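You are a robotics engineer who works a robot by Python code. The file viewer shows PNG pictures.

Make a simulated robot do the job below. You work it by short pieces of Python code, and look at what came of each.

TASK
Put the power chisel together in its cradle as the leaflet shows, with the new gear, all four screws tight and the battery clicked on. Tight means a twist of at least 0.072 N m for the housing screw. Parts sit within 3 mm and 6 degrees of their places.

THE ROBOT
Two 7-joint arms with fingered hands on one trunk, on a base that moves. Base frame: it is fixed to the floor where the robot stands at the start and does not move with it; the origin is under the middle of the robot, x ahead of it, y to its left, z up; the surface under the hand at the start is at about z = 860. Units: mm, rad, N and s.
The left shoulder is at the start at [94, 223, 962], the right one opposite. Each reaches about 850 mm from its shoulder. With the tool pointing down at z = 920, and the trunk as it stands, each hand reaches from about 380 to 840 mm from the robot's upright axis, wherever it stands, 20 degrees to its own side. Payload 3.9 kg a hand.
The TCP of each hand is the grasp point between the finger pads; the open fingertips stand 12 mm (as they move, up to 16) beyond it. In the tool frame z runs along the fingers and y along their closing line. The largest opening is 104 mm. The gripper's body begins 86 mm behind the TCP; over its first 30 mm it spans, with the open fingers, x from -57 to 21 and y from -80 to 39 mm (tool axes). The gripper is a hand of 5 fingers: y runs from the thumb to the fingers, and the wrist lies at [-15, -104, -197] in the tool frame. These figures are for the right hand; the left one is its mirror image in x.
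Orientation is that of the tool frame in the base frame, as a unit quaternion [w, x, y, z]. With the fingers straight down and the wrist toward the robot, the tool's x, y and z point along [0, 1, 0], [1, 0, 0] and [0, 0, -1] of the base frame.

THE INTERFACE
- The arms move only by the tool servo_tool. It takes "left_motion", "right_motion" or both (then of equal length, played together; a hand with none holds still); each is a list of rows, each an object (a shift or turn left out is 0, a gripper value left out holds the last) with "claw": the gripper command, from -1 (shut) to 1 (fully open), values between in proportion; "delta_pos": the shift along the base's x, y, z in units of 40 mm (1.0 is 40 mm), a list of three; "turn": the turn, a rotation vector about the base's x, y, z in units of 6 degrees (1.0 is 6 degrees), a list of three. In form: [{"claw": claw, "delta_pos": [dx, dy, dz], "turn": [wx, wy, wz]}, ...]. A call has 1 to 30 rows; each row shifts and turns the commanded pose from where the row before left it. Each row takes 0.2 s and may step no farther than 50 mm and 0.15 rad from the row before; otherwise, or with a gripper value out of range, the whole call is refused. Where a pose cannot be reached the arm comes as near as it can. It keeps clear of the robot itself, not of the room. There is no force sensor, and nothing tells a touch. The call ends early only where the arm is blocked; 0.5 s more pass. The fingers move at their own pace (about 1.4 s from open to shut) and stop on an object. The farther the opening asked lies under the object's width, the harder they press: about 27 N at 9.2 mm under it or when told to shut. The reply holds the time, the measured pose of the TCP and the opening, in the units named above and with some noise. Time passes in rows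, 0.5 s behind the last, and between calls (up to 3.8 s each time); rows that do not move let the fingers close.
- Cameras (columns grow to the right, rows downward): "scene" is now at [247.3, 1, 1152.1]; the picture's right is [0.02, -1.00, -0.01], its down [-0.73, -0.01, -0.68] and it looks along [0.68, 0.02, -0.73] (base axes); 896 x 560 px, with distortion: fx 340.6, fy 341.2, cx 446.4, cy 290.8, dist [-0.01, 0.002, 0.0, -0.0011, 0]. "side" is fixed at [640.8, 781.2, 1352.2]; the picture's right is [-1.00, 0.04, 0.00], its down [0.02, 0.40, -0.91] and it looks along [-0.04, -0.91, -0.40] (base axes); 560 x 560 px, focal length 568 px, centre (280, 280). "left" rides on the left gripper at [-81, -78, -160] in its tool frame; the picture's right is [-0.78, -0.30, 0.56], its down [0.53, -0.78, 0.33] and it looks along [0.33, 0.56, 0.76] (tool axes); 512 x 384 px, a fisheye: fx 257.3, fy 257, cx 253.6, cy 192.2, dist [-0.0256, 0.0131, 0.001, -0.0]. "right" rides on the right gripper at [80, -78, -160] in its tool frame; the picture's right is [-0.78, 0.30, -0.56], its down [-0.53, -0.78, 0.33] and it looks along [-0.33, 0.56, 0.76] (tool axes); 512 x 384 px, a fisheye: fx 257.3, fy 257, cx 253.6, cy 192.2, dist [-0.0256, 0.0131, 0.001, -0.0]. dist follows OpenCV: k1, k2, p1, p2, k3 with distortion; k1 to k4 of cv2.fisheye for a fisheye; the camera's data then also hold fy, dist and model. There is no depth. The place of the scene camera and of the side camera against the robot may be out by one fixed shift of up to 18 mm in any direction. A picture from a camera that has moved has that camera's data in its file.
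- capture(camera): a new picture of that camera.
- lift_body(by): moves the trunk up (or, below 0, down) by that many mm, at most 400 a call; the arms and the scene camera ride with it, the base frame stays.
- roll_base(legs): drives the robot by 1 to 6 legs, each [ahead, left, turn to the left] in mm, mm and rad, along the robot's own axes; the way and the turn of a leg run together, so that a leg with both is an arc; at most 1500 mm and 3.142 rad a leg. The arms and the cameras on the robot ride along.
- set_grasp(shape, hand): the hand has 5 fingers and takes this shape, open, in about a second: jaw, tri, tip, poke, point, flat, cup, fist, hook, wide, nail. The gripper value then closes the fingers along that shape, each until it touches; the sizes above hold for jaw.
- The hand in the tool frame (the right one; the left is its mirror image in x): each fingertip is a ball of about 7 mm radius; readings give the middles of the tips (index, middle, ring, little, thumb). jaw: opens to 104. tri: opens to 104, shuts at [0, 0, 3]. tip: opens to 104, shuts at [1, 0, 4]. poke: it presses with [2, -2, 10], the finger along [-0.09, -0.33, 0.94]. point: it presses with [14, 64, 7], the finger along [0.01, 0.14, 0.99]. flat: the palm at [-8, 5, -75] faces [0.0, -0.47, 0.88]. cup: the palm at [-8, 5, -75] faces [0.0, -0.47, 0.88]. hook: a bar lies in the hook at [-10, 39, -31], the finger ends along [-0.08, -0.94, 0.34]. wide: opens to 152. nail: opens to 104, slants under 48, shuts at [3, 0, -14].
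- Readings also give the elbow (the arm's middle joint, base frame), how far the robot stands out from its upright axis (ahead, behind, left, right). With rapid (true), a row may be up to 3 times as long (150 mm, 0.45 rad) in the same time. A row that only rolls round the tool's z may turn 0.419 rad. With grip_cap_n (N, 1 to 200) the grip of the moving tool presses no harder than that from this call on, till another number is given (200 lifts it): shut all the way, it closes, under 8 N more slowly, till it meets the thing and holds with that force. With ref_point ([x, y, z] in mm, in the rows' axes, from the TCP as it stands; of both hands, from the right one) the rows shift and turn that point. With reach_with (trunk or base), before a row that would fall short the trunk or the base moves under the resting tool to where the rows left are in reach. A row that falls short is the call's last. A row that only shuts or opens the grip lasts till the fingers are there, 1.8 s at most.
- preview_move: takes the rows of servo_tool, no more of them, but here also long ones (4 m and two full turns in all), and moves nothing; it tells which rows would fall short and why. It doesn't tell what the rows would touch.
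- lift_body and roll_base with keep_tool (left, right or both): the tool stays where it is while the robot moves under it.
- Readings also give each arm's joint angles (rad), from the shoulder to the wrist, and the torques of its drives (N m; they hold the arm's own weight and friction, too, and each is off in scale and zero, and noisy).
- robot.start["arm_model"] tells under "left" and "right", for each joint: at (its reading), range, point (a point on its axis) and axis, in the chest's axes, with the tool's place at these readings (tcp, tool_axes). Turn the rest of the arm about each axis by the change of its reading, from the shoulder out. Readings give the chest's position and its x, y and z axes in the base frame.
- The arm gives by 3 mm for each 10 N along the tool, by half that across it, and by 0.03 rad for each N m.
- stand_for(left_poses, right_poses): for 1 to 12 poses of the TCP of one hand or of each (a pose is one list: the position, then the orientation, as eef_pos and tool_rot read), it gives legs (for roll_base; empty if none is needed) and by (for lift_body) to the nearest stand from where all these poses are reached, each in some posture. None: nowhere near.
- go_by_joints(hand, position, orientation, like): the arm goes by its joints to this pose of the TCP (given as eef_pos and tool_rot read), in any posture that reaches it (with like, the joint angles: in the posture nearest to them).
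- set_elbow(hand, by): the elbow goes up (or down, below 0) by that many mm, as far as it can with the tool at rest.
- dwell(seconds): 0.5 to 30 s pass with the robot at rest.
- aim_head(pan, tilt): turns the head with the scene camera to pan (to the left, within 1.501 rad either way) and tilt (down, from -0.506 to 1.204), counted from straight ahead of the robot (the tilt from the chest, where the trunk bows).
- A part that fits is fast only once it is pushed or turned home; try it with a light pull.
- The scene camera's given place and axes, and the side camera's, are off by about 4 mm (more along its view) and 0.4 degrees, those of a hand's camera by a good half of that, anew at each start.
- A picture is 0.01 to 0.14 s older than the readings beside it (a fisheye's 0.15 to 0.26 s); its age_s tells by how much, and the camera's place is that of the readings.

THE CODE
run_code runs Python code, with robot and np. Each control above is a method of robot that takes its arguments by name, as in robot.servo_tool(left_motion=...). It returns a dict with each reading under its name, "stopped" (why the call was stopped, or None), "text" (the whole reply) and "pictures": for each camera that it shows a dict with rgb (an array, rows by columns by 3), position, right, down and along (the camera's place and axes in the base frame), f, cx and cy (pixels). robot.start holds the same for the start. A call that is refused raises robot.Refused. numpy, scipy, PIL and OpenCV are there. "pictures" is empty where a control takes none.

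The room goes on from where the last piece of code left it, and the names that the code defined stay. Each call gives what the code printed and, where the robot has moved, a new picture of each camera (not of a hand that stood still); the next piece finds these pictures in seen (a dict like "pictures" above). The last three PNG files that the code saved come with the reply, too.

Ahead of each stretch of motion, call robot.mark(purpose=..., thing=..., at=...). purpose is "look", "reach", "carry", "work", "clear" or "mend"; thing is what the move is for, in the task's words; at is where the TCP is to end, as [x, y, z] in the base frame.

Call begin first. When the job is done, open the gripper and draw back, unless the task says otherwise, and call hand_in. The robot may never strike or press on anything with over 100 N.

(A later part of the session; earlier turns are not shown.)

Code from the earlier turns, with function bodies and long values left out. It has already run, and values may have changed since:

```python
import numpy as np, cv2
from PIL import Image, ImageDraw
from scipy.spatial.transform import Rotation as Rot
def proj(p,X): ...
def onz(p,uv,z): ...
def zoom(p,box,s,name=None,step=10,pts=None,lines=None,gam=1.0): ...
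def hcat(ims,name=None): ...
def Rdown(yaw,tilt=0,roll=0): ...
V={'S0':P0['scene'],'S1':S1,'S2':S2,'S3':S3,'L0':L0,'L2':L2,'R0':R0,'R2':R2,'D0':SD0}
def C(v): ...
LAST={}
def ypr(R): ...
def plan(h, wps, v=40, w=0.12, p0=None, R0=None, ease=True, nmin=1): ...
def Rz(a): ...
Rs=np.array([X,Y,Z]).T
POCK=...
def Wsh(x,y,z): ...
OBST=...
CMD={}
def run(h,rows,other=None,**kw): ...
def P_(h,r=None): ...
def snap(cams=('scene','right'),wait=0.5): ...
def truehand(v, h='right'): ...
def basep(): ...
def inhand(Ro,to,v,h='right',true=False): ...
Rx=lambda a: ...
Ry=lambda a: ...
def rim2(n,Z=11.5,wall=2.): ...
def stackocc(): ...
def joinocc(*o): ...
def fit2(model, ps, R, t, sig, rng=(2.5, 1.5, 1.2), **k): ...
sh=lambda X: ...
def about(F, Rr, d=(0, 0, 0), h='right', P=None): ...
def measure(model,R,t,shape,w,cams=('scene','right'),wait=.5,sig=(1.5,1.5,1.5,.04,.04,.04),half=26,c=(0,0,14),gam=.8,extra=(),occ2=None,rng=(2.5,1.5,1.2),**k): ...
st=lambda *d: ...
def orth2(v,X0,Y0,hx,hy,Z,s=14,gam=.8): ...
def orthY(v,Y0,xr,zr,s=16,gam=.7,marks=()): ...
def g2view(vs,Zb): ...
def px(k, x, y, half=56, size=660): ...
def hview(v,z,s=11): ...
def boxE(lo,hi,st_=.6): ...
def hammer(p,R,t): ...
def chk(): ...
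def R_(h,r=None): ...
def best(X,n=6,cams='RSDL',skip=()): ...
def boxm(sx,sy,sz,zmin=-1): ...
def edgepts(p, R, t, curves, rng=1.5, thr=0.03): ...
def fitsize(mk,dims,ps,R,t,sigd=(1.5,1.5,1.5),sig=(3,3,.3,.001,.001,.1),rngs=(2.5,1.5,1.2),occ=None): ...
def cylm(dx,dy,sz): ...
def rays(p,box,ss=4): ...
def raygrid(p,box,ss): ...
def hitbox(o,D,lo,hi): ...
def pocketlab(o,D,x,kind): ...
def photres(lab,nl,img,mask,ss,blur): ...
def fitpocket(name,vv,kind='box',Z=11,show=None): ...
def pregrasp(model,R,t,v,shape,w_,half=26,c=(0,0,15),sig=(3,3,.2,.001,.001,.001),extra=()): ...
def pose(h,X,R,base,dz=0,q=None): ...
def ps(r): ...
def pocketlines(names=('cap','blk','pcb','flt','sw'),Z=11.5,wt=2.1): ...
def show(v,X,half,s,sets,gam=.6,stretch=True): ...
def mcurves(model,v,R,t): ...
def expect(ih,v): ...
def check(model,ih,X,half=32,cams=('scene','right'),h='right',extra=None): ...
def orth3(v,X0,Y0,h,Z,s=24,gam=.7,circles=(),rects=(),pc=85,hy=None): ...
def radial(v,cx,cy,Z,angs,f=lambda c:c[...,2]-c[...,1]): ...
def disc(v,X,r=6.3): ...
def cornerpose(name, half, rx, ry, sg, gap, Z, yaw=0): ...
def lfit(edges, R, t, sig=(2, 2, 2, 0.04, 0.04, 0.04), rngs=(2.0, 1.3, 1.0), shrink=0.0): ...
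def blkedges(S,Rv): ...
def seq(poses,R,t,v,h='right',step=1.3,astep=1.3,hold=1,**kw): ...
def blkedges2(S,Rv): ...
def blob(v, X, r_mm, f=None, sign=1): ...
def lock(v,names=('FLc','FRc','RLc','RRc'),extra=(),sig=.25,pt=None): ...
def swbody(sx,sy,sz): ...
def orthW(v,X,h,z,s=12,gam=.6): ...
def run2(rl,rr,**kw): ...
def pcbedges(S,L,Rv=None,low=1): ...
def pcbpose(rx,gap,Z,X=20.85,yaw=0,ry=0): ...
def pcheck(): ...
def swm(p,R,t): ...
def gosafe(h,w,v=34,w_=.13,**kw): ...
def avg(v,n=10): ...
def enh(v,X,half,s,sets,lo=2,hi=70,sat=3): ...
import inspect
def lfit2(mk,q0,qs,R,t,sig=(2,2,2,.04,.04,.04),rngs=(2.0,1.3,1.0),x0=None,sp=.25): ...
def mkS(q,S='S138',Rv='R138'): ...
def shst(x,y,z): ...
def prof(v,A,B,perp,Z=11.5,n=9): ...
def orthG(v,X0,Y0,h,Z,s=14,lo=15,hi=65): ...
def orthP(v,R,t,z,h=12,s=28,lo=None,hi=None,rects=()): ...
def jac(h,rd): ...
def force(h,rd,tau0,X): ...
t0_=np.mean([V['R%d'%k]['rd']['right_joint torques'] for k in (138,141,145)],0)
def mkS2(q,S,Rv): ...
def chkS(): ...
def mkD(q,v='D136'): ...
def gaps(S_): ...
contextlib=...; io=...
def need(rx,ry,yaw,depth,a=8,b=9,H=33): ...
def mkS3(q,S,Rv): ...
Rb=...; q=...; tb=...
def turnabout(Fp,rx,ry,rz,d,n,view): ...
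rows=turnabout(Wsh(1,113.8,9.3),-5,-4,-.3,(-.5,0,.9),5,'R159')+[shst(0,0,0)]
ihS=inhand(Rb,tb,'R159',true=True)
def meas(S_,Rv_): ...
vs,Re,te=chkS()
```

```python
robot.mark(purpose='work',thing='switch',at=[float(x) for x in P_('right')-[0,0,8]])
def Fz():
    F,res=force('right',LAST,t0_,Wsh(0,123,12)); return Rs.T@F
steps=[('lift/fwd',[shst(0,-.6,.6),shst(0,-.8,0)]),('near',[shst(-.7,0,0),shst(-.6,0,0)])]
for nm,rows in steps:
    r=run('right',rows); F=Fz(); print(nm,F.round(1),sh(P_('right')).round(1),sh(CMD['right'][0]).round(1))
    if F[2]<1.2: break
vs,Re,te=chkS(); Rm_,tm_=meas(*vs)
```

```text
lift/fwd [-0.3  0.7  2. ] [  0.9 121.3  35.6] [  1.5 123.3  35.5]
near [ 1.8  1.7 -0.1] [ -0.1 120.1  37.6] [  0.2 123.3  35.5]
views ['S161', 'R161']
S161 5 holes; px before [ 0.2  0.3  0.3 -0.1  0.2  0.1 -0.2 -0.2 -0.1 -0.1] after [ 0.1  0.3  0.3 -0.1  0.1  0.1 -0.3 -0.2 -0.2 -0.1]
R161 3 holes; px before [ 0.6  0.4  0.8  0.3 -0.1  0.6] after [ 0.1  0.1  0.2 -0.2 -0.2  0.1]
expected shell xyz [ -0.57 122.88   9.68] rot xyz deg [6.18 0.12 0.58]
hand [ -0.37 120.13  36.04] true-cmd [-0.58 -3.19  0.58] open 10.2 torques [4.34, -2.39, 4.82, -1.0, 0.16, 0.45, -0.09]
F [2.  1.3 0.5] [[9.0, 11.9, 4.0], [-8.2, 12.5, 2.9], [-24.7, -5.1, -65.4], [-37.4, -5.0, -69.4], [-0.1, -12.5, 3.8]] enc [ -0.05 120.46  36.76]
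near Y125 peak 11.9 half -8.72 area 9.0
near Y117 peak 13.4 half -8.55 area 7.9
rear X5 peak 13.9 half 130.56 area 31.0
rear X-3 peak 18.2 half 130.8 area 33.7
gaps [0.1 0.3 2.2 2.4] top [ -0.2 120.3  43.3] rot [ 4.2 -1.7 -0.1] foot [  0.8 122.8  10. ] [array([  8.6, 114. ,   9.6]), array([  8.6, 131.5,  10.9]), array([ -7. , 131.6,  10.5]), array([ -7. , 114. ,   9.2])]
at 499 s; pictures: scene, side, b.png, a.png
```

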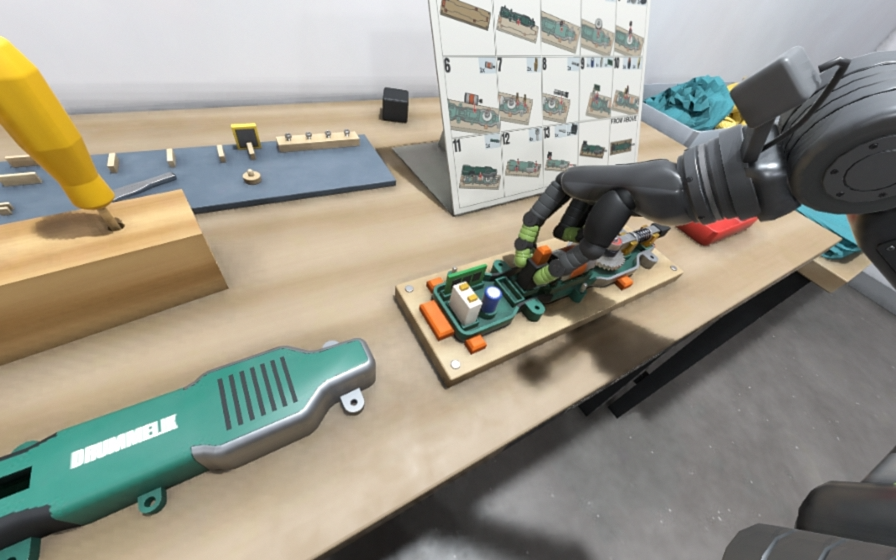

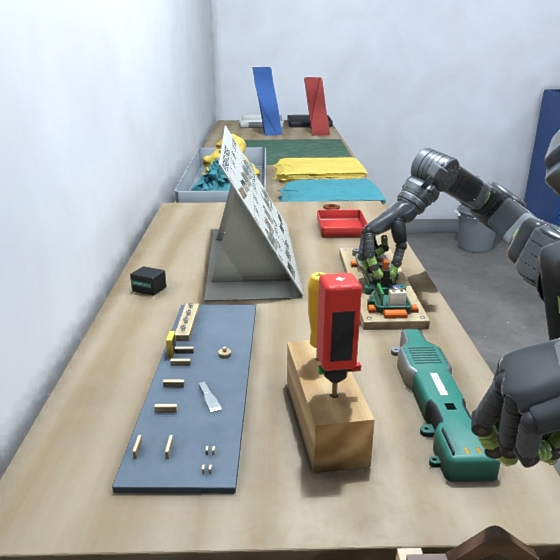

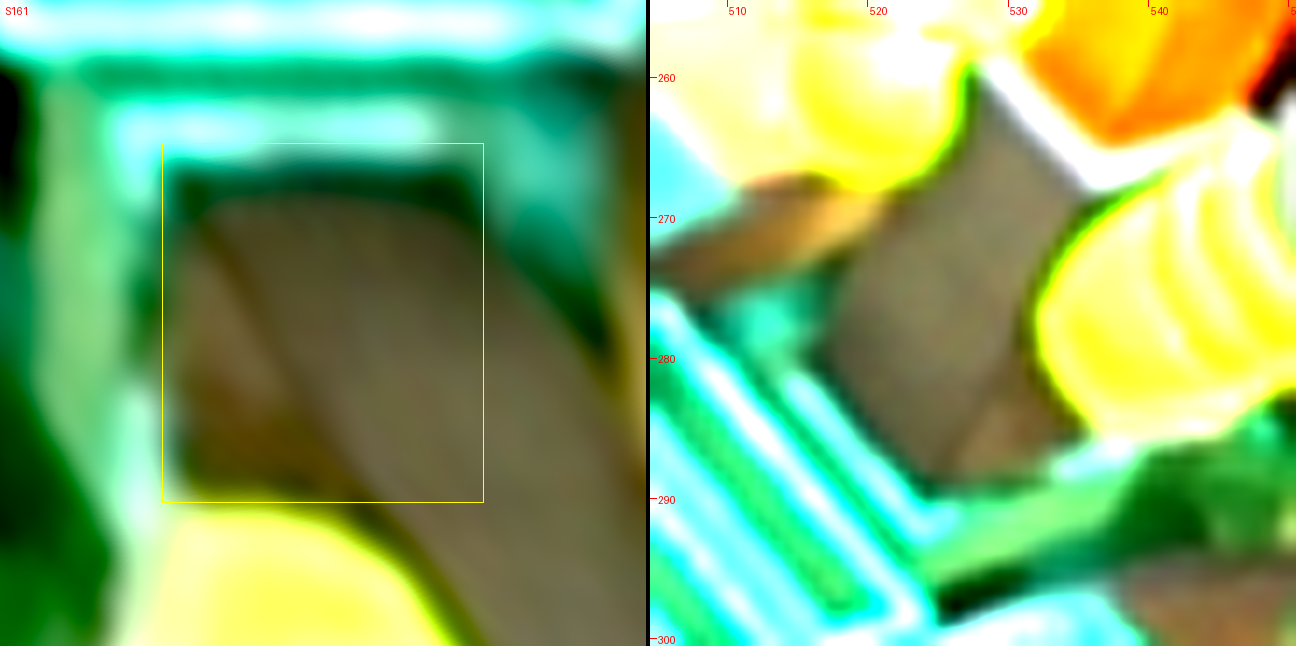

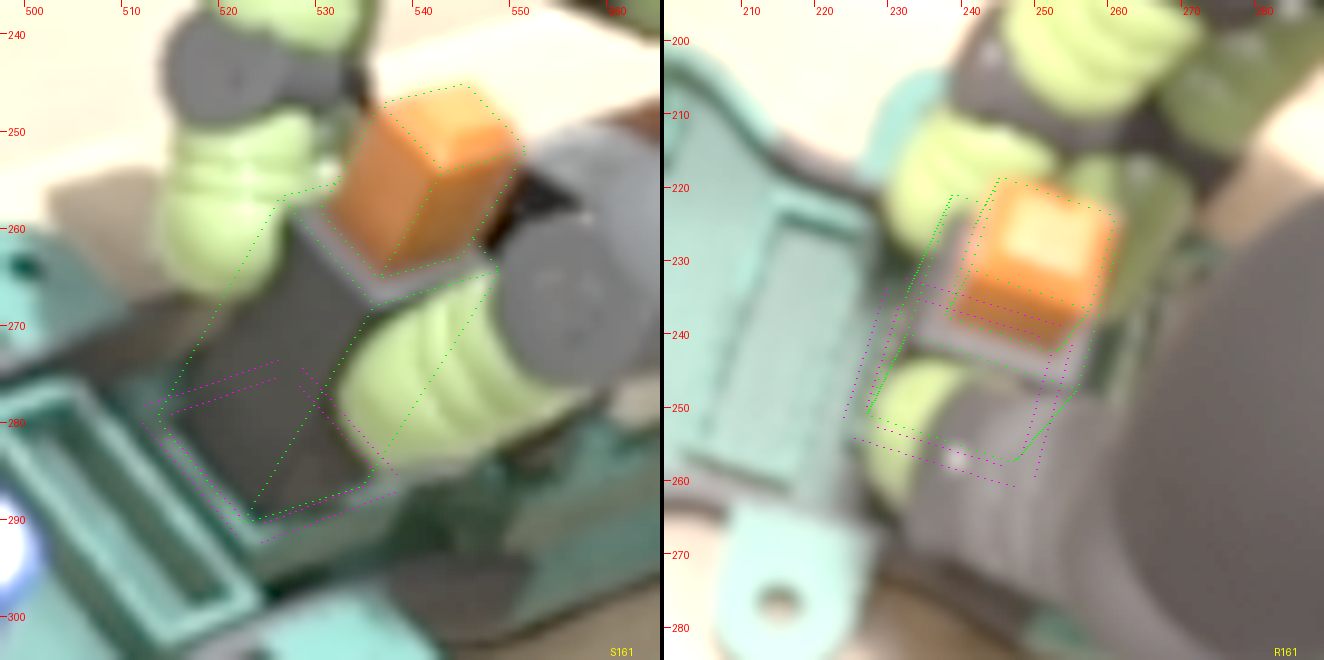

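```python
rows=turnabout(Wsh(0,122.7,10),-3.8,.8,0,(.8,.2,-4.5),4,'R161')
r=run('right',rows); print(Fz().round(1),sh(P_('right')).round(1),sh(CMD['right'][0]).round(1))
if Fz()[2]<5:
    r=run('right',[shst(0,0,-1.3),shst(0,0,-1.2),shst(0,0,-1.0)]); print(Fz().round(1),sh(P_('right')).round(1),sh(CMD['right'][0]).round(1))
ihS=inhand(Rm_,tm_,'R161',true=True)
vs,Re,te=chkS(); Rm_,tm_=meas(*vs)
```

```text
[-0.6  0.1  1.6] [  1.2 122.7  32.5] [  1.3 125.3  31.1]
[-1.3  0.6  5.2] [ -0.4 122.9  31.1] [  1.3 125.3  27.6]
views ['S162', 'R162']
S162 6 holes; px before [ 0.3  0.5  0.3 -0.1  0.2  0.2  0.1  0.  -0.1 -0.2  0.  -0.1] after [ 0.2  0.4  0.2 -0.1  0.1  0.2 -0.  -0.  -0.3 -0.3 -0.1 -0.2]
R162 3 holes; px before [ 1.6 -0.6  1.9 -0.4  0.8 -0.4] after [ 0.1  0.1  0.3 -0.2 -0.3  0.1]
expected shell xyz [  1.09 122.99   3.97] rot xyz deg [ 0.52 -1.05 -0.11]
hand [  0.21 122.    30.1 ] true-cmd [-1.17 -3.24  2.52] open 10.3 torques [3.94, -1.89, 3.37, -1.07, -0.12, 0.19, -0.1]
F [-0.1  1.5  4.3] [[9.0, 11.9, 4.0], [-8.2, 12.5, 2.9], [-24.7, -5.1, -65.4], [-37.4, -5.0, -69.4], [1.3, -13.7, 2.1]] enc [ -0.52 122.81  30.94]
near Y125 peak 10.1 half -9.04 area -2.0
near Y117 peak 8.5 half 0.0 area 102.1
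rear X5 peak 8.7 half 131.49 area 6.5
rear X-3 peak 9.2 half 131.61 area 4.6
gaps [-0.5  1.7  0.5  0.7] top [  0.1 123.1  38.4] rot [ 0.6 -0.5  0.2] foot [  0.4 123.4   5. ] [array([  8.2, 114.6,   4.9]), array([  8.1, 132.2,   5.1]), array([ -7.5, 132.2,   5. ]), array([ -7.4, 114.6,   4.8])]
at 501 s; pictures: scene, right, side, b.png, a.png
```

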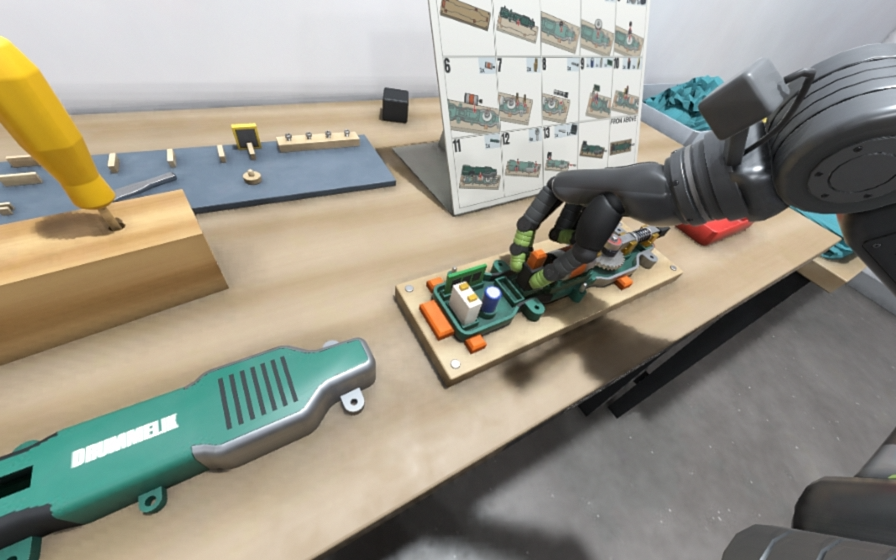

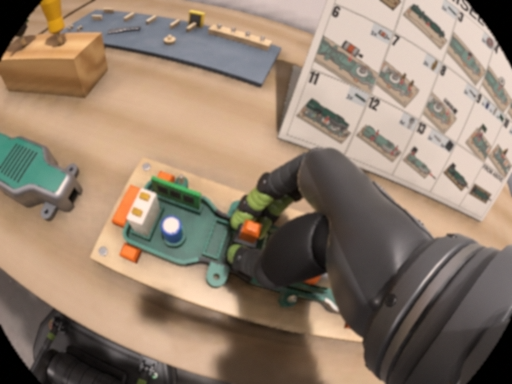

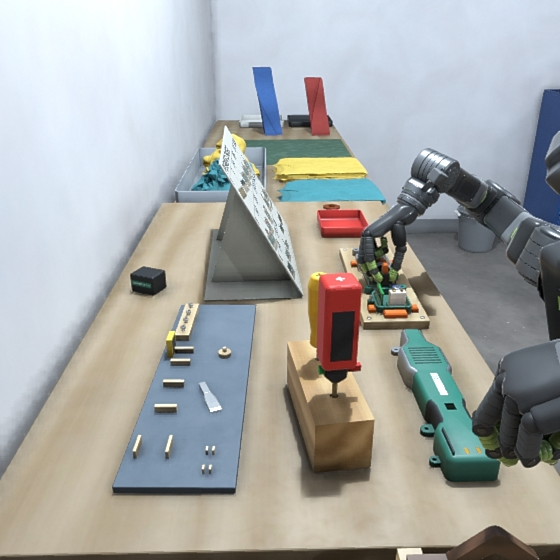

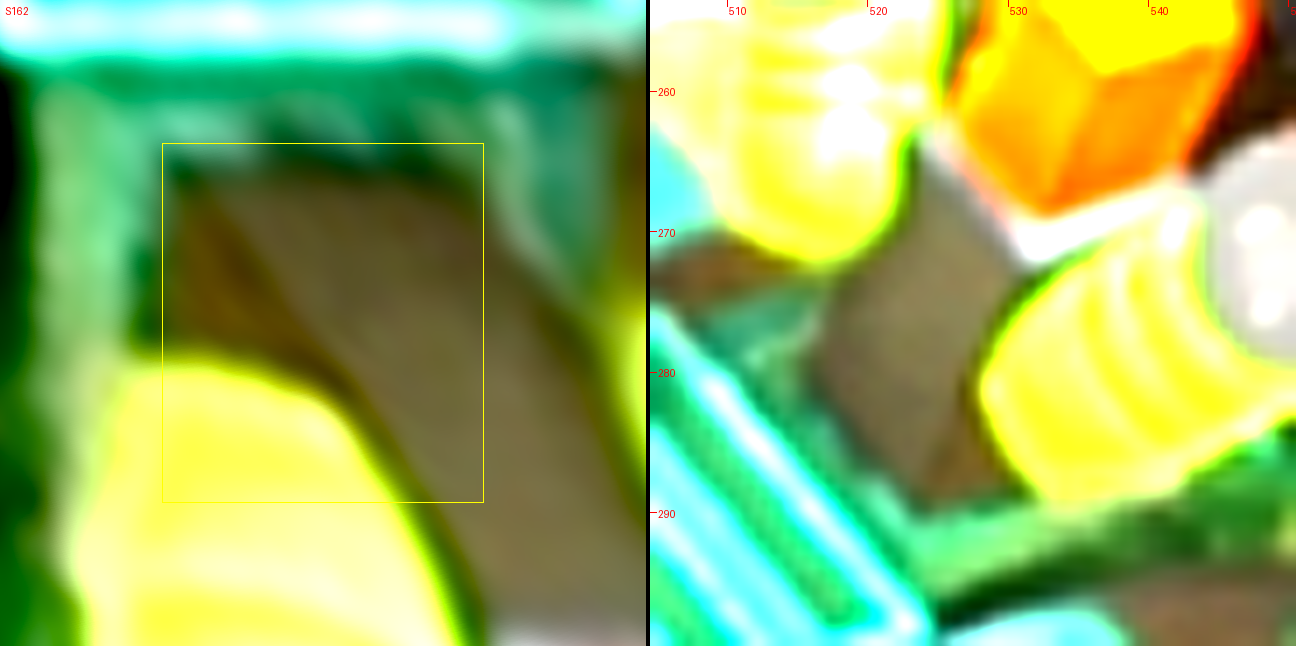

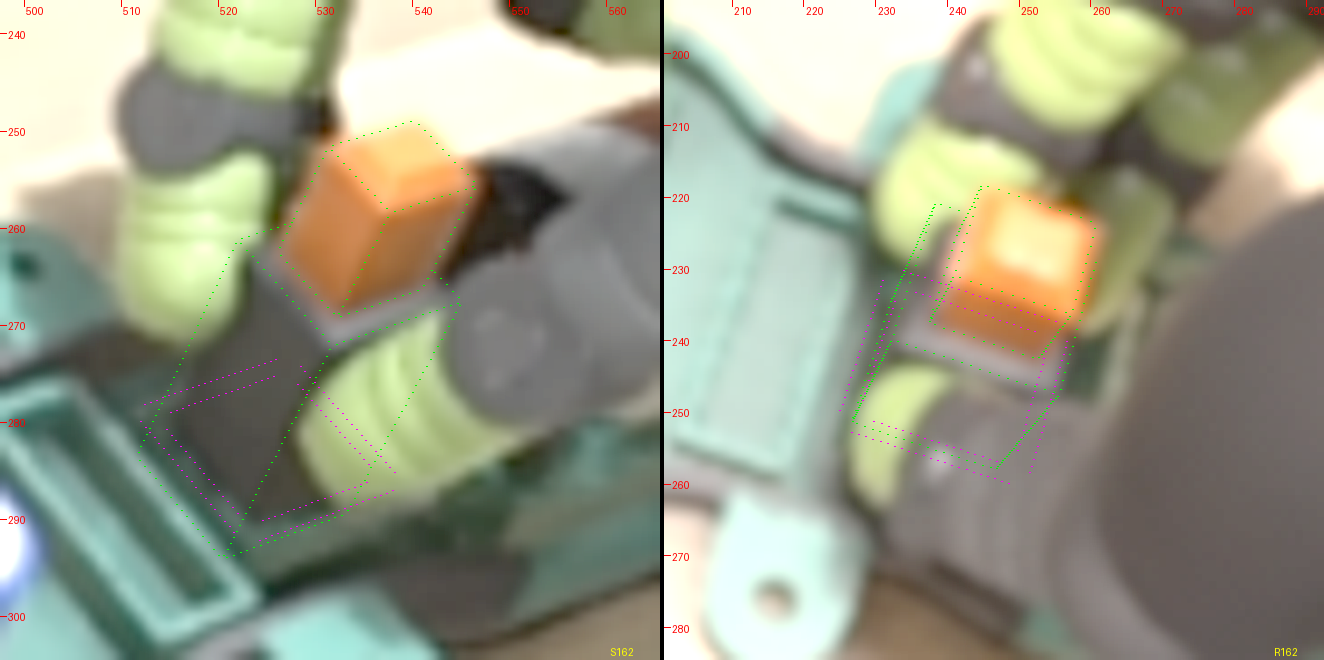

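```python
print(POCK); print(OBST)
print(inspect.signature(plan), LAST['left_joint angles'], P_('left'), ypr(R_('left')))
```

```text
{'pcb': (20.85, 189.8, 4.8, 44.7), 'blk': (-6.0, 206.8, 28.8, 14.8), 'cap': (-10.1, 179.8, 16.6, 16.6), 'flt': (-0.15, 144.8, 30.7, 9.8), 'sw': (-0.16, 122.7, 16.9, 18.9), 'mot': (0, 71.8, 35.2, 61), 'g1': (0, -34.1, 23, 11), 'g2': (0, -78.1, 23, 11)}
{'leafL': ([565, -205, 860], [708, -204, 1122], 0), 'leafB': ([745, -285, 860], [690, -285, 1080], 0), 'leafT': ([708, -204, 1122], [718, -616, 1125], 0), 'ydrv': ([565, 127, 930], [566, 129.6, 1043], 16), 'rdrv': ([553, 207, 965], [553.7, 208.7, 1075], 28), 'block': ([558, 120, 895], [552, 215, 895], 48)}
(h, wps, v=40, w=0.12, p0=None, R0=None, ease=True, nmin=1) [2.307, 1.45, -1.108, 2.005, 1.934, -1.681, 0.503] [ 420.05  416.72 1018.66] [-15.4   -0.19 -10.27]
at 501 s; pictures: none, as the robot has not moved
```

```python
b0=basep()[:2]
Xf=np.array([785.7,2.8,897.])
for roll in (-30,-20,-10,0,10):
  for tilt in (-10,0,10):
    r1=pose('left',Xf,Rdown(-94.5,tilt,roll),b0); r2=pose('left',Wsh(0,144.8,32),Rdown(-1,tilt,roll),b0); r3=pose('left',Wsh(0,144.8,40),Rs@Ry(7)@Rs.T@Rdown(-1,tilt,roll),b0)
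    print(roll,tilt,'| pick',ps(r1),'| place',ps(r2),'| tilted',ps(r3))
print()
for roll in (-10,0,15,28):
    r1=pose('right',Xf,Rdown(85.5,0,roll),b0); r2=pose('right',Wsh(0,144.8,32),Rdown(-1,0,roll),b0); print(roll,ps(r1),'|',ps(r2))
print(ypr(V['L133']['left_R']),ypr(V['L128']['left_R']),ypr(R_('right')))
```

```text
-30 -10 | pick NO  m0.00(j4) cl -71 rdrv/fore | place ok  m0.11(j2) cl  63 rdrv/upper | tilted ok  m0.14(j2) cl  63 rdrv/upper
-30 0 | pick NO  m0.31(j6) cl -48 rdrv/fore | place ok  m0.18(j2) cl  55 rdrv/upper | tilted ok  m0.20(j2) cl  55 rdrv/upper
-30 10 | pick NO  m0.20(j6) cl -63 rdrv/fore | place ok  m0.23(j2) cl  50 rdrv/upper | tilted ok  m0.24(j2) cl  51 rdrv/upper
-20 -10 | pick NO  m0.43(j2) cl -37 rdrv/fore | place ok  m0.05(j2) cl  81 rdrv/upper | tilted ok  m0.07(j2) cl  79 rdrv/upper
-20 0 | pick NO  m0.40(j2) cl -54 rdrv/fore | place ok  m0.10(j2) cl  70 rdrv/upper | tilted ok  m0.12(j2) cl  69 rdrv/upper
-20 10 | pick NO  m0.00(j4) cl -34 rdrv/fore | place ok  m0.14(j2) cl  62 rdrv/upper | tilted ok  m0.15(j2) cl  61 rdrv/upper
-10 -10 | pick NO  m0.42(j2) cl -42 rdrv/fore | place NO  m0.00(j2) cl 134 rdrv/upper | tilted ok  m0.00(j2) cl 104 rdrv/upper
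-10 0 | pick NO  m0.39(j2) cl -59 rdrv/fore | place ok  m0.01(j2) cl  93 rdrv/upper | tilted ok  m0.03(j2) cl  91 rdrv/upper
-10 10 | pick NO  m0.35(j2) cl -69 rdrv/fore | place ok  m0.04(j2) cl  84 rdrv/upper | tilted ok  m0.04(j2) cl  83 rdrv/upper
0 -10 | pick NO  m0.00(j4) cl -61 rdrv/fore | place NO  m0.00(j2) cl 190 leafL/little | tilted NO  m0.00(j2) cl 186 leafL/little
0 0 | pick NO  m0.37(j2) cl -64 rdrv/fore | place NO  m0.00(j2) cl 180 leafL/little | tilted NO  m0.00(j2) cl 174 rdrv/upper
0 10 | pick NO  m0.00(j4) cl -41 ydrv/fore | place NO  m0.00(j2) cl 163 rdrv/upper | tilted NO  m0.00(j2) cl 156 rdrv/upper
10 -10 | pick NO  m0.40(j2) cl -51 rdrv/fore | place NO  m0.00(j2) cl 189 leafL/little | tilted NO  m0.00(j2) cl 185 leafL/little
10 0 | pick NO  m0.00(j4) cl -36 rdrv/fore | place NO  m0.00(j2) cl 179 leafL/little | tilted NO  m0.00(j2) cl 112 rdrv/upper
10 10 | pick NO  m0.00(j4) cl -46 ydrv/fore | place NO  m0.00(j2) cl 168 leafL/little | tilted NO  m0.00(j2) cl 160 rdrv/upper

-10 NO  m0.50(j4) cl  38 leafL/fore | ok  m0.00(j4) cl 169 leafL/little
0 NO  m0.00(j4) cl  50 leafL/fore | ok  m0.02(j4) cl 166 leafL/little
15 NO  m0.00(j4) cl  42 leafL/fore | ok  m0.05(j4) cl 162 leafL/little
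28 NO  m0.00(j4) cl  32 leafL/fore | ok  m0.08(j4) cl 157 leafL/little
[ -1.16  -4.41 -10.76] [-1.83 -4.36 -7.74] [-4.02  2.81 22.13]
at 501 s; pictures: none, as the robot has not moved
```

```python
print(LAST['trunk travel left (down, up)'],LAST['stands out'])
res=[]
for by in (-330,-270,-210,-150):
  for roll in (0,15,25):
    for tilt in (0,12):
        r1=pose('left',Xf,Rdown(-94.5,tilt,roll),(70,by)); r2=pose('left',Wsh(0,144.8,32),Rdown(-1,tilt,roll),(70,by)); r3=pose('left',Wsh(0,144.8,32),Rdown(-1,tilt,roll),(20,by))
        print(by,roll,tilt,'| pick',ps(r1),r1['el'].round(),'| place',ps(r2),'|',ps(r3))
for by in (88,150):
  for roll in (-15,0,15):
    r1=pose('right',Xf,Rdown(85.5,0,roll),(70,by)); print('R',by,roll,ps(r1))
```

```text
[-102.0, 290.0] [450.0, 447.0, 614.0, 619.0]
-330 0 0 | pick NO  m0.00(j4) cl  37 ydrv/fore [ 466.  -14. 1045.] | place NO  m0.00(j4) cl 138 rdrv/upper | ok  m0.03(j4) cl 178 rdrv/upper
-330 0 12 | pick NO  m0.00(j4) cl  70 ydrv/fore [ 471.  -36. 1048.] | place ok  m0.05(j4) cl 134 rdrv/upper | ok  m0.19(j4) cl 167 leafL/little
-330 15 0 | pick NO  m0.30(j6) cl   0 ydrv/fore [ 452.   38. 1015.] | place NO  m0.00(j4) cl 134 ydrv/upper | ok  m0.08(j4) cl 164 rdrv/upper
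-330 15 12 | pick ok  m0.25(j4) cl  36 ydrv/fore [ 462.    7. 1033.] | place ok  m0.10(j4) cl 125 ydrv/upper | ok  m0.13(j6) cl 160 rdrv/upper
-330 25 0 | pick ok  m0.46(j6) cl -24 ydrv/fore [ 435.   72. 1002.] | place ok  m0.00(j4) cl 137 ydrv/upper | ok  m0.03(j6) cl 161 ydrv/upper
-330 25 12 | pick ok  m0.57(j6) cl -11 ydrv/fore [ 425.   85. 1008.] | place ok  m0.02(j6) cl 127 ydrv/upper | ok  m0.02(j6) cl 156 ydrv/upper
-270 0 0 | pick NO  m0.16(j6) cl -23 ydrv/fore [ 461.   83. 1002.] | place NO  m0.00(j4) cl  99 rdrv/upper | ok  m0.10(j4) cl 132 rdrv/upper
-270 0 12 | pick NO  m0.19(j6) cl   2 ydrv/fore [ 465.   67. 1020.] | place ok  m0.12(j4) cl  91 rdrv/upper | ok  m0.25(j4) cl 129 rdrv/upper
-270 15 0 | pick ok  m0.28(j4) cl -13 ydrv/fore [ 466.   62. 1021.] | place ok  m0.07(j4) cl 117 ydrv/upper | ok  m0.12(j6) cl 140 rdrv/upper
-270 15 12 | pick ok  m0.42(j6) cl  -8 ydrv/fore [ 459.   80. 1023.] | place ok  m0.13(j6) cl 105 ydrv/upper | ok  m0.13(j6) cl 135 ydrv/upper
-270 25 0 | pick ok  m0.57(j6) cl -57 ydrv/fore [435. 133. 994.] | place ok  m0.01(j6) cl 130 ydrv/upper | ok  m0.01(j6) cl 146 ydrv/upper
-270 25 12 | pick ok  m0.63(j6) cl -38 ydrv/fore [ 432.  135. 1007.] | place ok  m0.02(j6) cl 116 ydrv/upper | ok  m0.02(j6) cl 139 ydrv/upper
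-210 0 0 | pick NO  m0.00(j4) cl   2 ydrv/fore [ 480.   46. 1036.] | place ok  m0.10(j4) cl  83 rdrv/upper | ok  m0.21(j4) cl 107 rdrv/upper
-210 0 12 | pick NO  m0.25(j6) cl -21 ydrv/fore [ 473.  100. 1024.] | place ok  m0.22(j4) cl  69 rdrv/upper | ok  m0.31(j6) cl 101 rdrv/upper
-210 15 0 | pick ok  m0.44(j6) cl -55 ydrv/fore [ 466.  128. 1010.] | place ok  m0.10(j6) cl 110 ydrv/upper | ok  m0.11(j6) cl 128 ydrv/upper
-210 15 12 | pick ok  m0.48(j6) cl -38 ydrv/fore [ 465.  126. 1022.] | place ok  m0.13(j6) cl  95 ydrv/upper | ok  m0.13(j6) cl 121 ydrv/upper
-210 25 0 | pick ok  m0.66(j6) cl -43 ydrv/fore [443. 180. 992.] | place ok  m0.00(j6) cl 127 ydrv/upper | ok  m0.01(j6) cl 139 ydrv/upper
-210 25 12 | pick ok  m0.68(j6) cl -56 ydrv/fore [ 444.  175. 1009.] | place ok  m0.02(j6) cl 111 ydrv/upper | ok  m0.01(j6) cl 131 ydrv/upper
-150 0 0 | pick NO  m0.01(j4) cl -19 ydrv/fore [ 483.   78. 1034.] | place ok  m0.24(j6) cl  78 rdrv/upper | ok  m0.26(j6) cl  95 rdrv/upper
-150 0 12 | pick NO  m0.00(j4) cl  10 ydrv/fore [ 480.   54. 1042.] | place ok  m0.30(j6) cl  60 rdrv/upper | ok  m0.31(j6) cl  87 rdrv/upper
-150 15 0 | pick ok  m0.52(j6) cl -43 ydrv/fore [ 473.  170. 1008.] | place ok  m0.09(j6) cl 107 ydrv/upper | ok  m0.10(j6) cl 124 ydrv/upper
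-150 15 12 | pick ok  m0.52(j6) cl -55 ydrv/fore [ 473.  159. 1023.] | place ok  m0.12(j6) cl  91 ydrv/upper | ok  m0.12(j6) cl 115 ydrv/upper
-150 25 0 | pick ok  m0.72(j6) cl -49 rdrv/fore [455. 219. 992.] | place ok  m0.00(j6) cl 128 ydrv/upper | ok  m0.00(j6) cl 139 ydrv/upper
-150 25 12 | pick ok  m0.72(j6) cl -44 ydrv/fore [ 458.  208. 1012.] | place ok  m0.00(j6) cl 110 ydrv/upper | ok  m0.01(j6) cl 130 ydrv/upper
R 88 -15 ok  m0.69(j6) cl  19 leafL/fore
R 88 0 NO  m0.34(j4) cl  32 leafL/fore
R 88 15 NO  m0.00(j4) cl  45 leafL/fore
R 150 -15 ok  m0.64(j6) cl  30 leafL/fore
R 150 0 NO  m0.34(j4) cl  45 leafL/fore
R 150 15 NO  m0.00(j4) cl  58 leafL/fore
at 501 s; pictures: none, as the robot has not moved
```

```python
Xf0=np.array([785.7,2.8,886.])
L=[]
for k in V:
    try:
        p=C(k); uv=proj(p,Xf0); d=np.linalg.norm(p['position']-Xf0); h_,w_=p['rgb'].shape[:2]
        if 10<uv[0]<w_-10 and 10<uv[1]<h_-10 and np.dot(Xf0-p['position'],p['along'])>0:
            pt=p['rgb'][int(uv[1])-int(22*p['f']/d):int(uv[1])+int(22*p['f']/d),int(uv[0])-int(22*p['f']/d):int(uv[0])+int(22*p['f']/d)].astype(int)
            y=((pt[...,0]>120)&(pt[...,1]>100)&(pt[...,2]<.55*pt[...,1])).mean()
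            if y>.02: L.append((round(d/p['f'],2),k,(p['position']-Xf0).round()))
    except Exception as e: pass
L.sort(key=lambda x:x[0]); print(L[:14])
hcat([show(k,Xf0,36,380,[],gam=.8) for _,k,_ in L[:4]],'a.png'); hcat([show(k,Xf0,36,380,[],gam=.8) for _,k,_ in L[4:7]]+[show('D158',Xf0,36,380,[],gam=.8)],'b.png')
```

```text
[(np.float64(0.7), 'R21', array([-93.,   9., 154.])), (np.float64(0.75), 'R23', array([-85., -55., 165.])), (np.float64(0.79), 'R22', array([-85., -56., 175.])), (np.float64(0.86), 'R24', array([-85., -55., 198.])), (np.float64(0.91), 'R116', array([-100.,   49.,  206.])), (np.float64(0.94), 'R43', array([-159.,  -38.,  178.])), (np.float64(0.96), 'R117', array([-100.,   47.,  220.])), (np.float64(0.98), 'R107', array([-153.,  -34.,  197.])), (np.float64(1.05), 'R108', array([-156.,  -36.,  217.])), (np.float64(1.11), 'R44', array([-179.,  -59.,  214.])), (np.float64(1.11), 'R45', array([-178.,  -58.,  215.])), (np.float64(1.28), 'L124', array([-157.,  200.,  208.])), (np.float64(1.33), 'R73', array([-268.,   83.,  198.])), (np.float64(1.33), 'L125', array([-159.,  206.,  221.]))]
at 501 s; pictures: a.png, b.png
```

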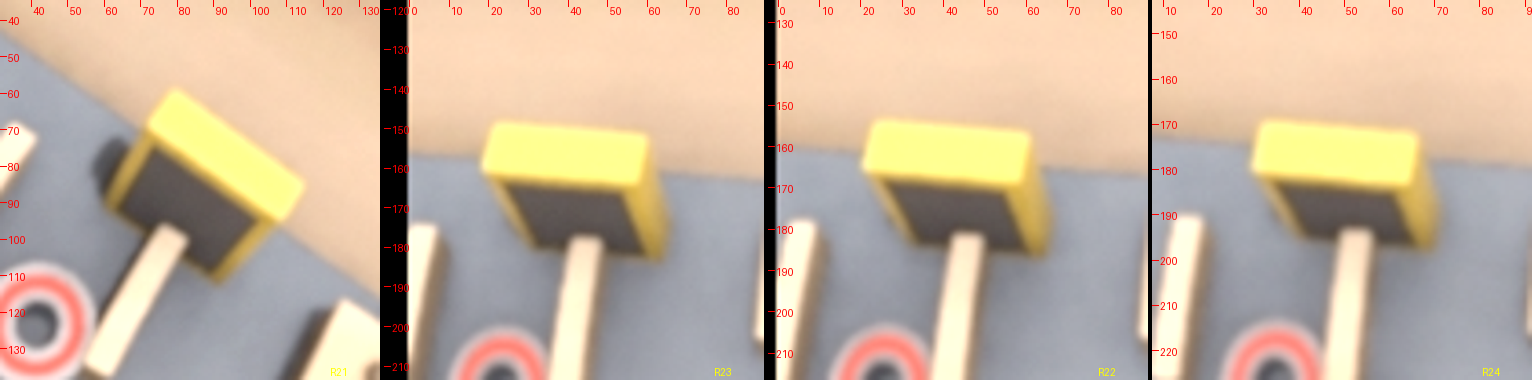

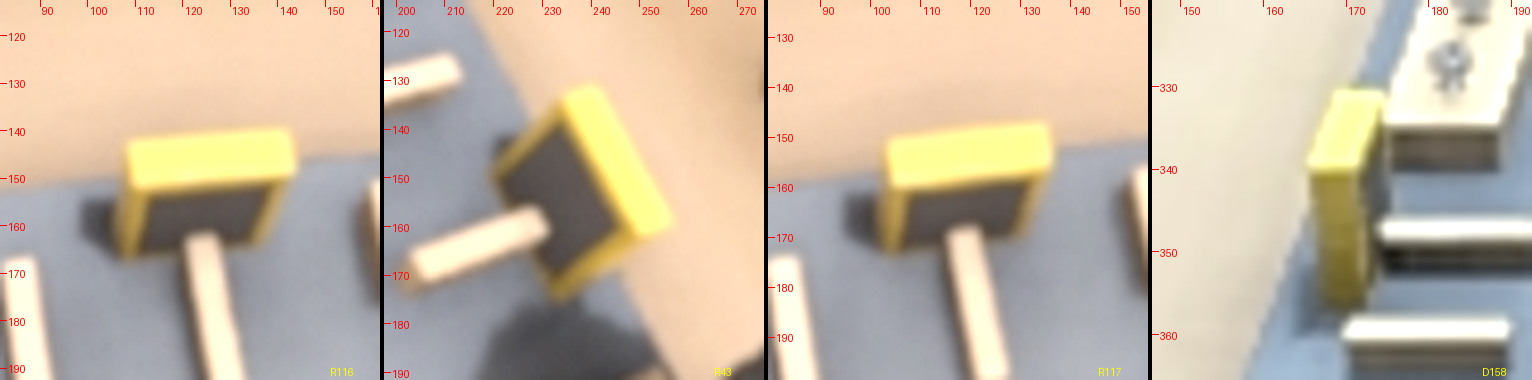

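```python
Yp=(.5,.5,-1)
def mkF(q,v):
    a,b,H=q   # a: half thickness (x), b: half length (y)
    return [(v,(a,-b+1,H),(a,b-1,H),(0,0,H),Yp),(v,(-a,-b+4,H),(-a,b-4,H),(0,0,H),1),(v,(-a+1,b,H),(a-1,b,H),(0,0,H),Yp),(v,(-a+1,-b,H),(a-1,-b,H),(0,0,H),(0,1,0) if C(v)['position'][1]<-20 else Yp),
            (v,(-a,b,2),(-a,b,H-4),(-a,0,15),Yp),(v,(-a,b-3,0),(-a,5,0),(-a,0,15),-1),(v,(-a,-b+3,0),(-a,-5,0),(-a,0,15),-1)]+([(v,(-a,-b,2),(-a,-b,H-4),(-a,0,15),Yp)] if C(v)['position'][1]>-5 and C(v)['position'][1]<25 else [])
ims=[]
for v in ('R21','R23','R116','R43'):
    Rf_,tf_,q=lfit2(lambda q:mkF(q,v),(4.5,15,31),(.6,1,2),Rz(-4.5),np.array([785.7,2.8,869.4]),sig=(3,3,.01,.001,.001,.05),rngs=(3,2,1.2,1))
    print(v,tf_.round(2),np.degrees(Rot.from_matrix(Rf_).as_rotvec()).round(1))
    ims.append(show(v,Xf0,30,380,[((255,0,255),mcurves(boxm(2*q[0],2*q[1],q[2]),v,Rf_,tf_))],gam=.8))
hcat(ims,'a.png')
```

```text
res {0: [0.0, 0.0, -0.0, 0.0, 0.0, 0.0, -0.0], 1: [-0.0, 0.0, 0.0, 0.0, 0.0], 2: [0.0], 3: [0.2], 4: [0.0, 0.0, 0.1, 0.1, -0.0, -0.1], 5: [-0.0], 6: [-0.0], 7: [-0.1, -0.1, -0.0, 0.0, -0.0, -0.0]}
sd [0.15 0.06 0.01 0.06 0.06 0.37 0.06 0.06 0.25] q [ 4.65 15.15 30.06]
shell xyz [378.75 329.04  -8.6 ] rot xyz deg [ 0.01 -0.   -2.8 ]
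R21 [787.24   2.42 869.4 ] [ 0.  -0.  -3.9]
res {0: [-0.0, 0.0, 0.0, 0.0, -0.0, -0.0], 1: [-0.0, 0.1, 0.0, 0.1, 0.1], 2: [0.4], 3: [-0.0], 4: [-0.0, -0.0, -0.0, -0.1, -0.1], 5: [0.0], 6: [-0.1]}
sd [0.17 0.16 0.01 0.06 0.06 0.4  0.06 0.12 0.34] q [ 4.86 14.92 28.56]
shell xyz [378.63 329.07  -8.6 ] rot xyz deg [-0.   -0.   -2.65]
R23 [787.13   2.47 869.4 ] [-0.  -0.  -3.7]
res {0: [0.0, 0.0, 0.0, -0.0, -0.0, 0.0, -0.0], 1: [0.1, 0.0, -0.0, -0.0, 0.1], 2: [-0.1], 3: [0.0], 4: [-0.1, 0.0, 0.1, 0.1, 0.1], 5: [0.0], 6: [-0.1]}
sd [0.21 0.17 0.01 0.06 0.06 0.46 0.07 0.14 0.43] q [ 4.76 15.72 28.82]
shell xyz [378.16 328.09  -8.6 ] rot xyz deg [-0.   -0.   -2.29]
R116 [786.64   1.49 869.4 ] [-0.  -0.  -3.4]
res {0: [-0.0, -0.0, -0.0, -0.0, 0.0, 0.0, 0.0], 1: [-0.0, 0.0, 0.0, 0.1, 0.0], 2: [0.1], 3: [0.0], 4: [0.0, 0.1, -0.0, -0.0, -0.1], 5: [0.1], 6: [-0.1]}
sd [0.27 0.14 0.01 0.06 0.06 0.64 0.09 0.13 0.3 ] q [ 4.95 15.1  28.97]
shell xyz [378.45 329.85  -8.6 ] rot xyz deg [ 0.   -0.   -2.18]
R43 [786.96   3.24 869.4 ] [ 0.  -0.  -3.3]
at 501 s; pictures: a.png
```

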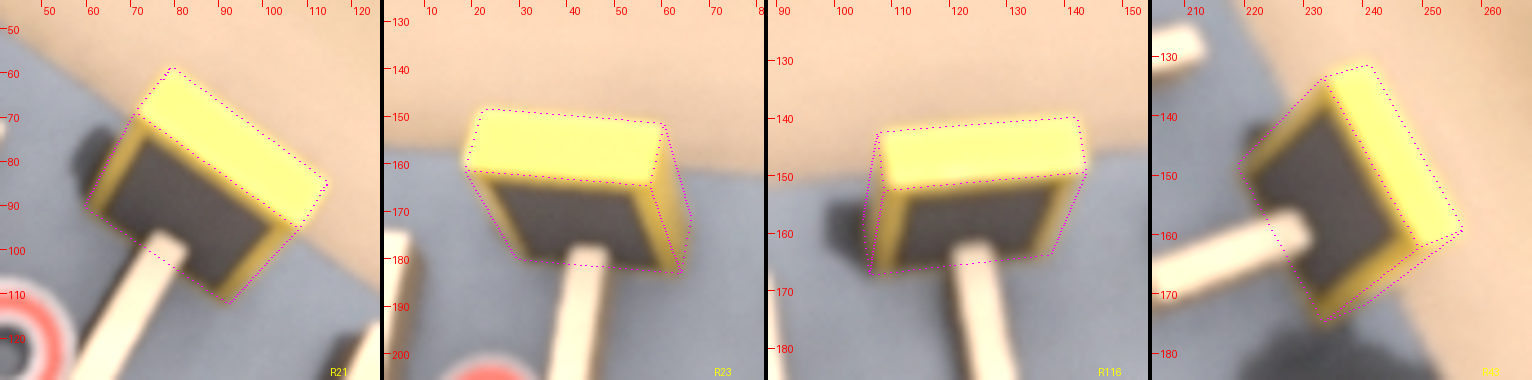

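```python
Xf=np.array([787,2.4,895.])
qR=np.array(LAST['right_joint angles'])
for b in ((40,170),(40,230),(60,230),(60,280),(30,280)):
  for roll,tilt in ((-12,6),(-18,6),(-25,6)):
    r1=pose('right',Xf,Rdown(86.4,tilt,roll),b); r0=pose('right',Xf+[0,0,35],Rdown(86.4,tilt,roll),b); r2=pose('right',Wsh(0,144.8,32),Rdown(-1,tilt,roll),b); r3=pose('right',Wsh(3,144.8,40),Rs@Ry(7)@Rs.T@Rdown(-1,tilt,roll),b)
    print(b,roll,'| pick',ps(r1),ps(r0)[:13],'| place',ps(r2)[:13],'|',ps(r3)[:13])
R=Rdown(0,6,-15); print([ (R@np.array(x)).round(1) for x in ((8.5,20,4),(-8.5,20,4),(0,-22,3.4),(-15,-104,-197))])
```

```text
(40, 170) -12 | pick NO  m0.01(j4) cl  81 leafL/fore NO  m0.36(j4) | place ok  m0.09(j4) | ok  m0.13(j6)
(40, 170) -18 | pick ok  m0.53(j4) cl  66 leafL/fore ok  m0.38(j4) | place ok  m0.06(j4) | ok  m0.07(j6)
(40, 170) -25 | pick ok  m0.76(j6) cl  60 leafL/fore ok  m0.70(j6) | place ok  m0.03(j4) | ok  m0.01(j6)
(40, 230) -12 | pick NO  m0.28(j4) cl  80 leafL/fore NO  m0.46(j6) | place ok  m0.19(j4) | ok  m0.14(j6)
(40, 230) -18 | pick ok  m0.44(j4) cl  76 leafL/fore ok  m0.21(j4) | place ok  m0.14(j4) | ok  m0.10(j6)
(40, 230) -25 | pick ok  m0.71(j6) cl  70 leafL/fore ok  m0.64(j6) | place ok  m0.09(j4) | ok  m0.04(j6)
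(60, 230) -12 | pick ok  m0.39(j4) cl  76 leafL/fore ok  m0.09(j4) | place ok  m0.14(j4) | ok  m0.12(j6)
(60, 230) -18 | pick ok  m0.59(j6) cl  67 leafL/fore ok  m0.52(j6) | place ok  m0.10(j4) | ok  m0.07(j6)
(60, 230) -25 | pick ok  m0.73(j6) cl  64 leafL/fore ok  m0.67(j6) | place ok  m0.04(j4) | ok  m0.01(j6)
(60, 280) -12 | pick ok  m0.09(j4) cl  86 leafL/fore NO  m0.00(j4) | place ok  m0.25(j6) | ok  m0.13(j6)
(60, 280) -18 | pick ok  m0.53(j6) cl  76 leafL/fore ok  m0.46(j6) | place ok  m0.20(j4) | ok  m0.10(j6)
(60, 280) -25 | pick ok  m0.68(j6) cl  73 leafL/fore ok  m0.62(j6) | place ok  m0.13(j4) | ok  m0.06(j6)
(30, 280) -12 | pick NO  m0.00(j4) cl  85 leafL/fore NO  m0.43(j6) | place ok  m0.29(j6) | ok  m0.18(j6)
(30, 280) -18 | pick NO  m0.00(j4) cl  87 ydrv/fore NO  m0.40(j4) | place ok  m0.25(j6) | ok  m0.14(j6)
(30, 280) -25 | pick ok  m0.54(j4) cl  79 leafL/fore ok  m0.41(j4) | place ok  m0.20(j6) | ok  m0.10(j6)
[array([19.5,  6.6, -8.1]), array([19.5, -9.8, -3.7]), array([-22.2,  -0.3,  -1. ]), array([-82.8,  39. , 203.6])]
at 501 s; pictures: none, as the robot has not moved
```

```python
vs=snap(('left',),wait=0)
hcat([Image.fromarray(V['S136']['rgb']),Image.fromarray(V[vs[0]]['rgb'])],'a.png')
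print(sorted(set((round(V[k]['rd']['robot x, y, heading'][0],-1),round(V[k]['rd']['robot x, y, heading'][1],-1)) for k in V if 'rd' in V[k] and 'robot x, y, heading' in V[k]['rd'])))
```

```text
views ['L163']
[(30.0, 90.0), (40.0, -50.0), (40.0, 50.0), (70.0, -580.0), (70.0, -250.0), (70.0, 150.0)]
at 501 s; pictures: a.png
```

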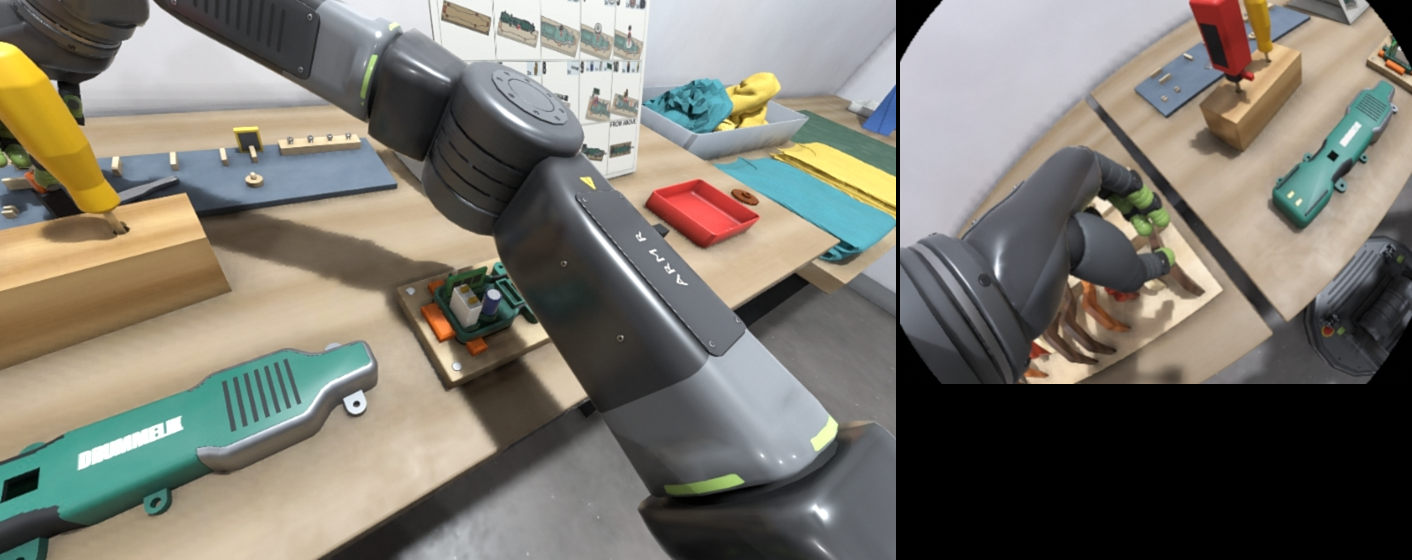

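```python
p=C('L163')
for uv in ((410,320),(420,350),(440,372),(440,275),(470,245),(500,240)): print('base',uv,onz(p,uv,250).round(),onz(p,uv,100).round())
p=C('S162')
for uv in ((615,415),(585,410),(680,355),(770,315)): print('foot',uv,onz(p,uv,20).round())
zoom(C('L163'),(330,180,512,384),4,'a.png',step=20)
Image.fromarray(V['R162']['rgb']).crop((0,250,300,384)).resize((1200,536),Image.BICUBIC).save('b.png')
for uv in ((300,292),(245,255),(225,325),(205,352),(135,352)): print('things',uv,onz(C('L163'),uv,870).round())
```

```text
base (410, 320) [179. 296. 250.] [155. 282. 100.]
base (420, 350) [ 67. 336. 250.] [ 25. 328. 100.]
base (440, 372) [-56. 331. 250.] [-118.  322.  100.]
base (440, 275) [216. 113. 250.] [199.  69. 100.]
base (470, 245) [199. -52. 250.] [ 178. -122.  100.]
base (500, 240) [ 107. -160.  250.] [  72. -248.  100.]
foot (615, 415) [ 258. -894.   20.]
foot (585, 410) [ 326. -802.   20.]
foot (680, 355) [  299. -1389.    20.]
foot (770, 315) [  215. -2112.    20.]
things (300, 292) [396. 436. 870.]
things (245, 255) [487. 467. 870.]
things (225, 325) [421. 548. 870.]
things (205, 352) [403. 600. 870.]
things (135, 352) [467. 741. 870.]
at 501 s; pictures: a.png, b.png
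```

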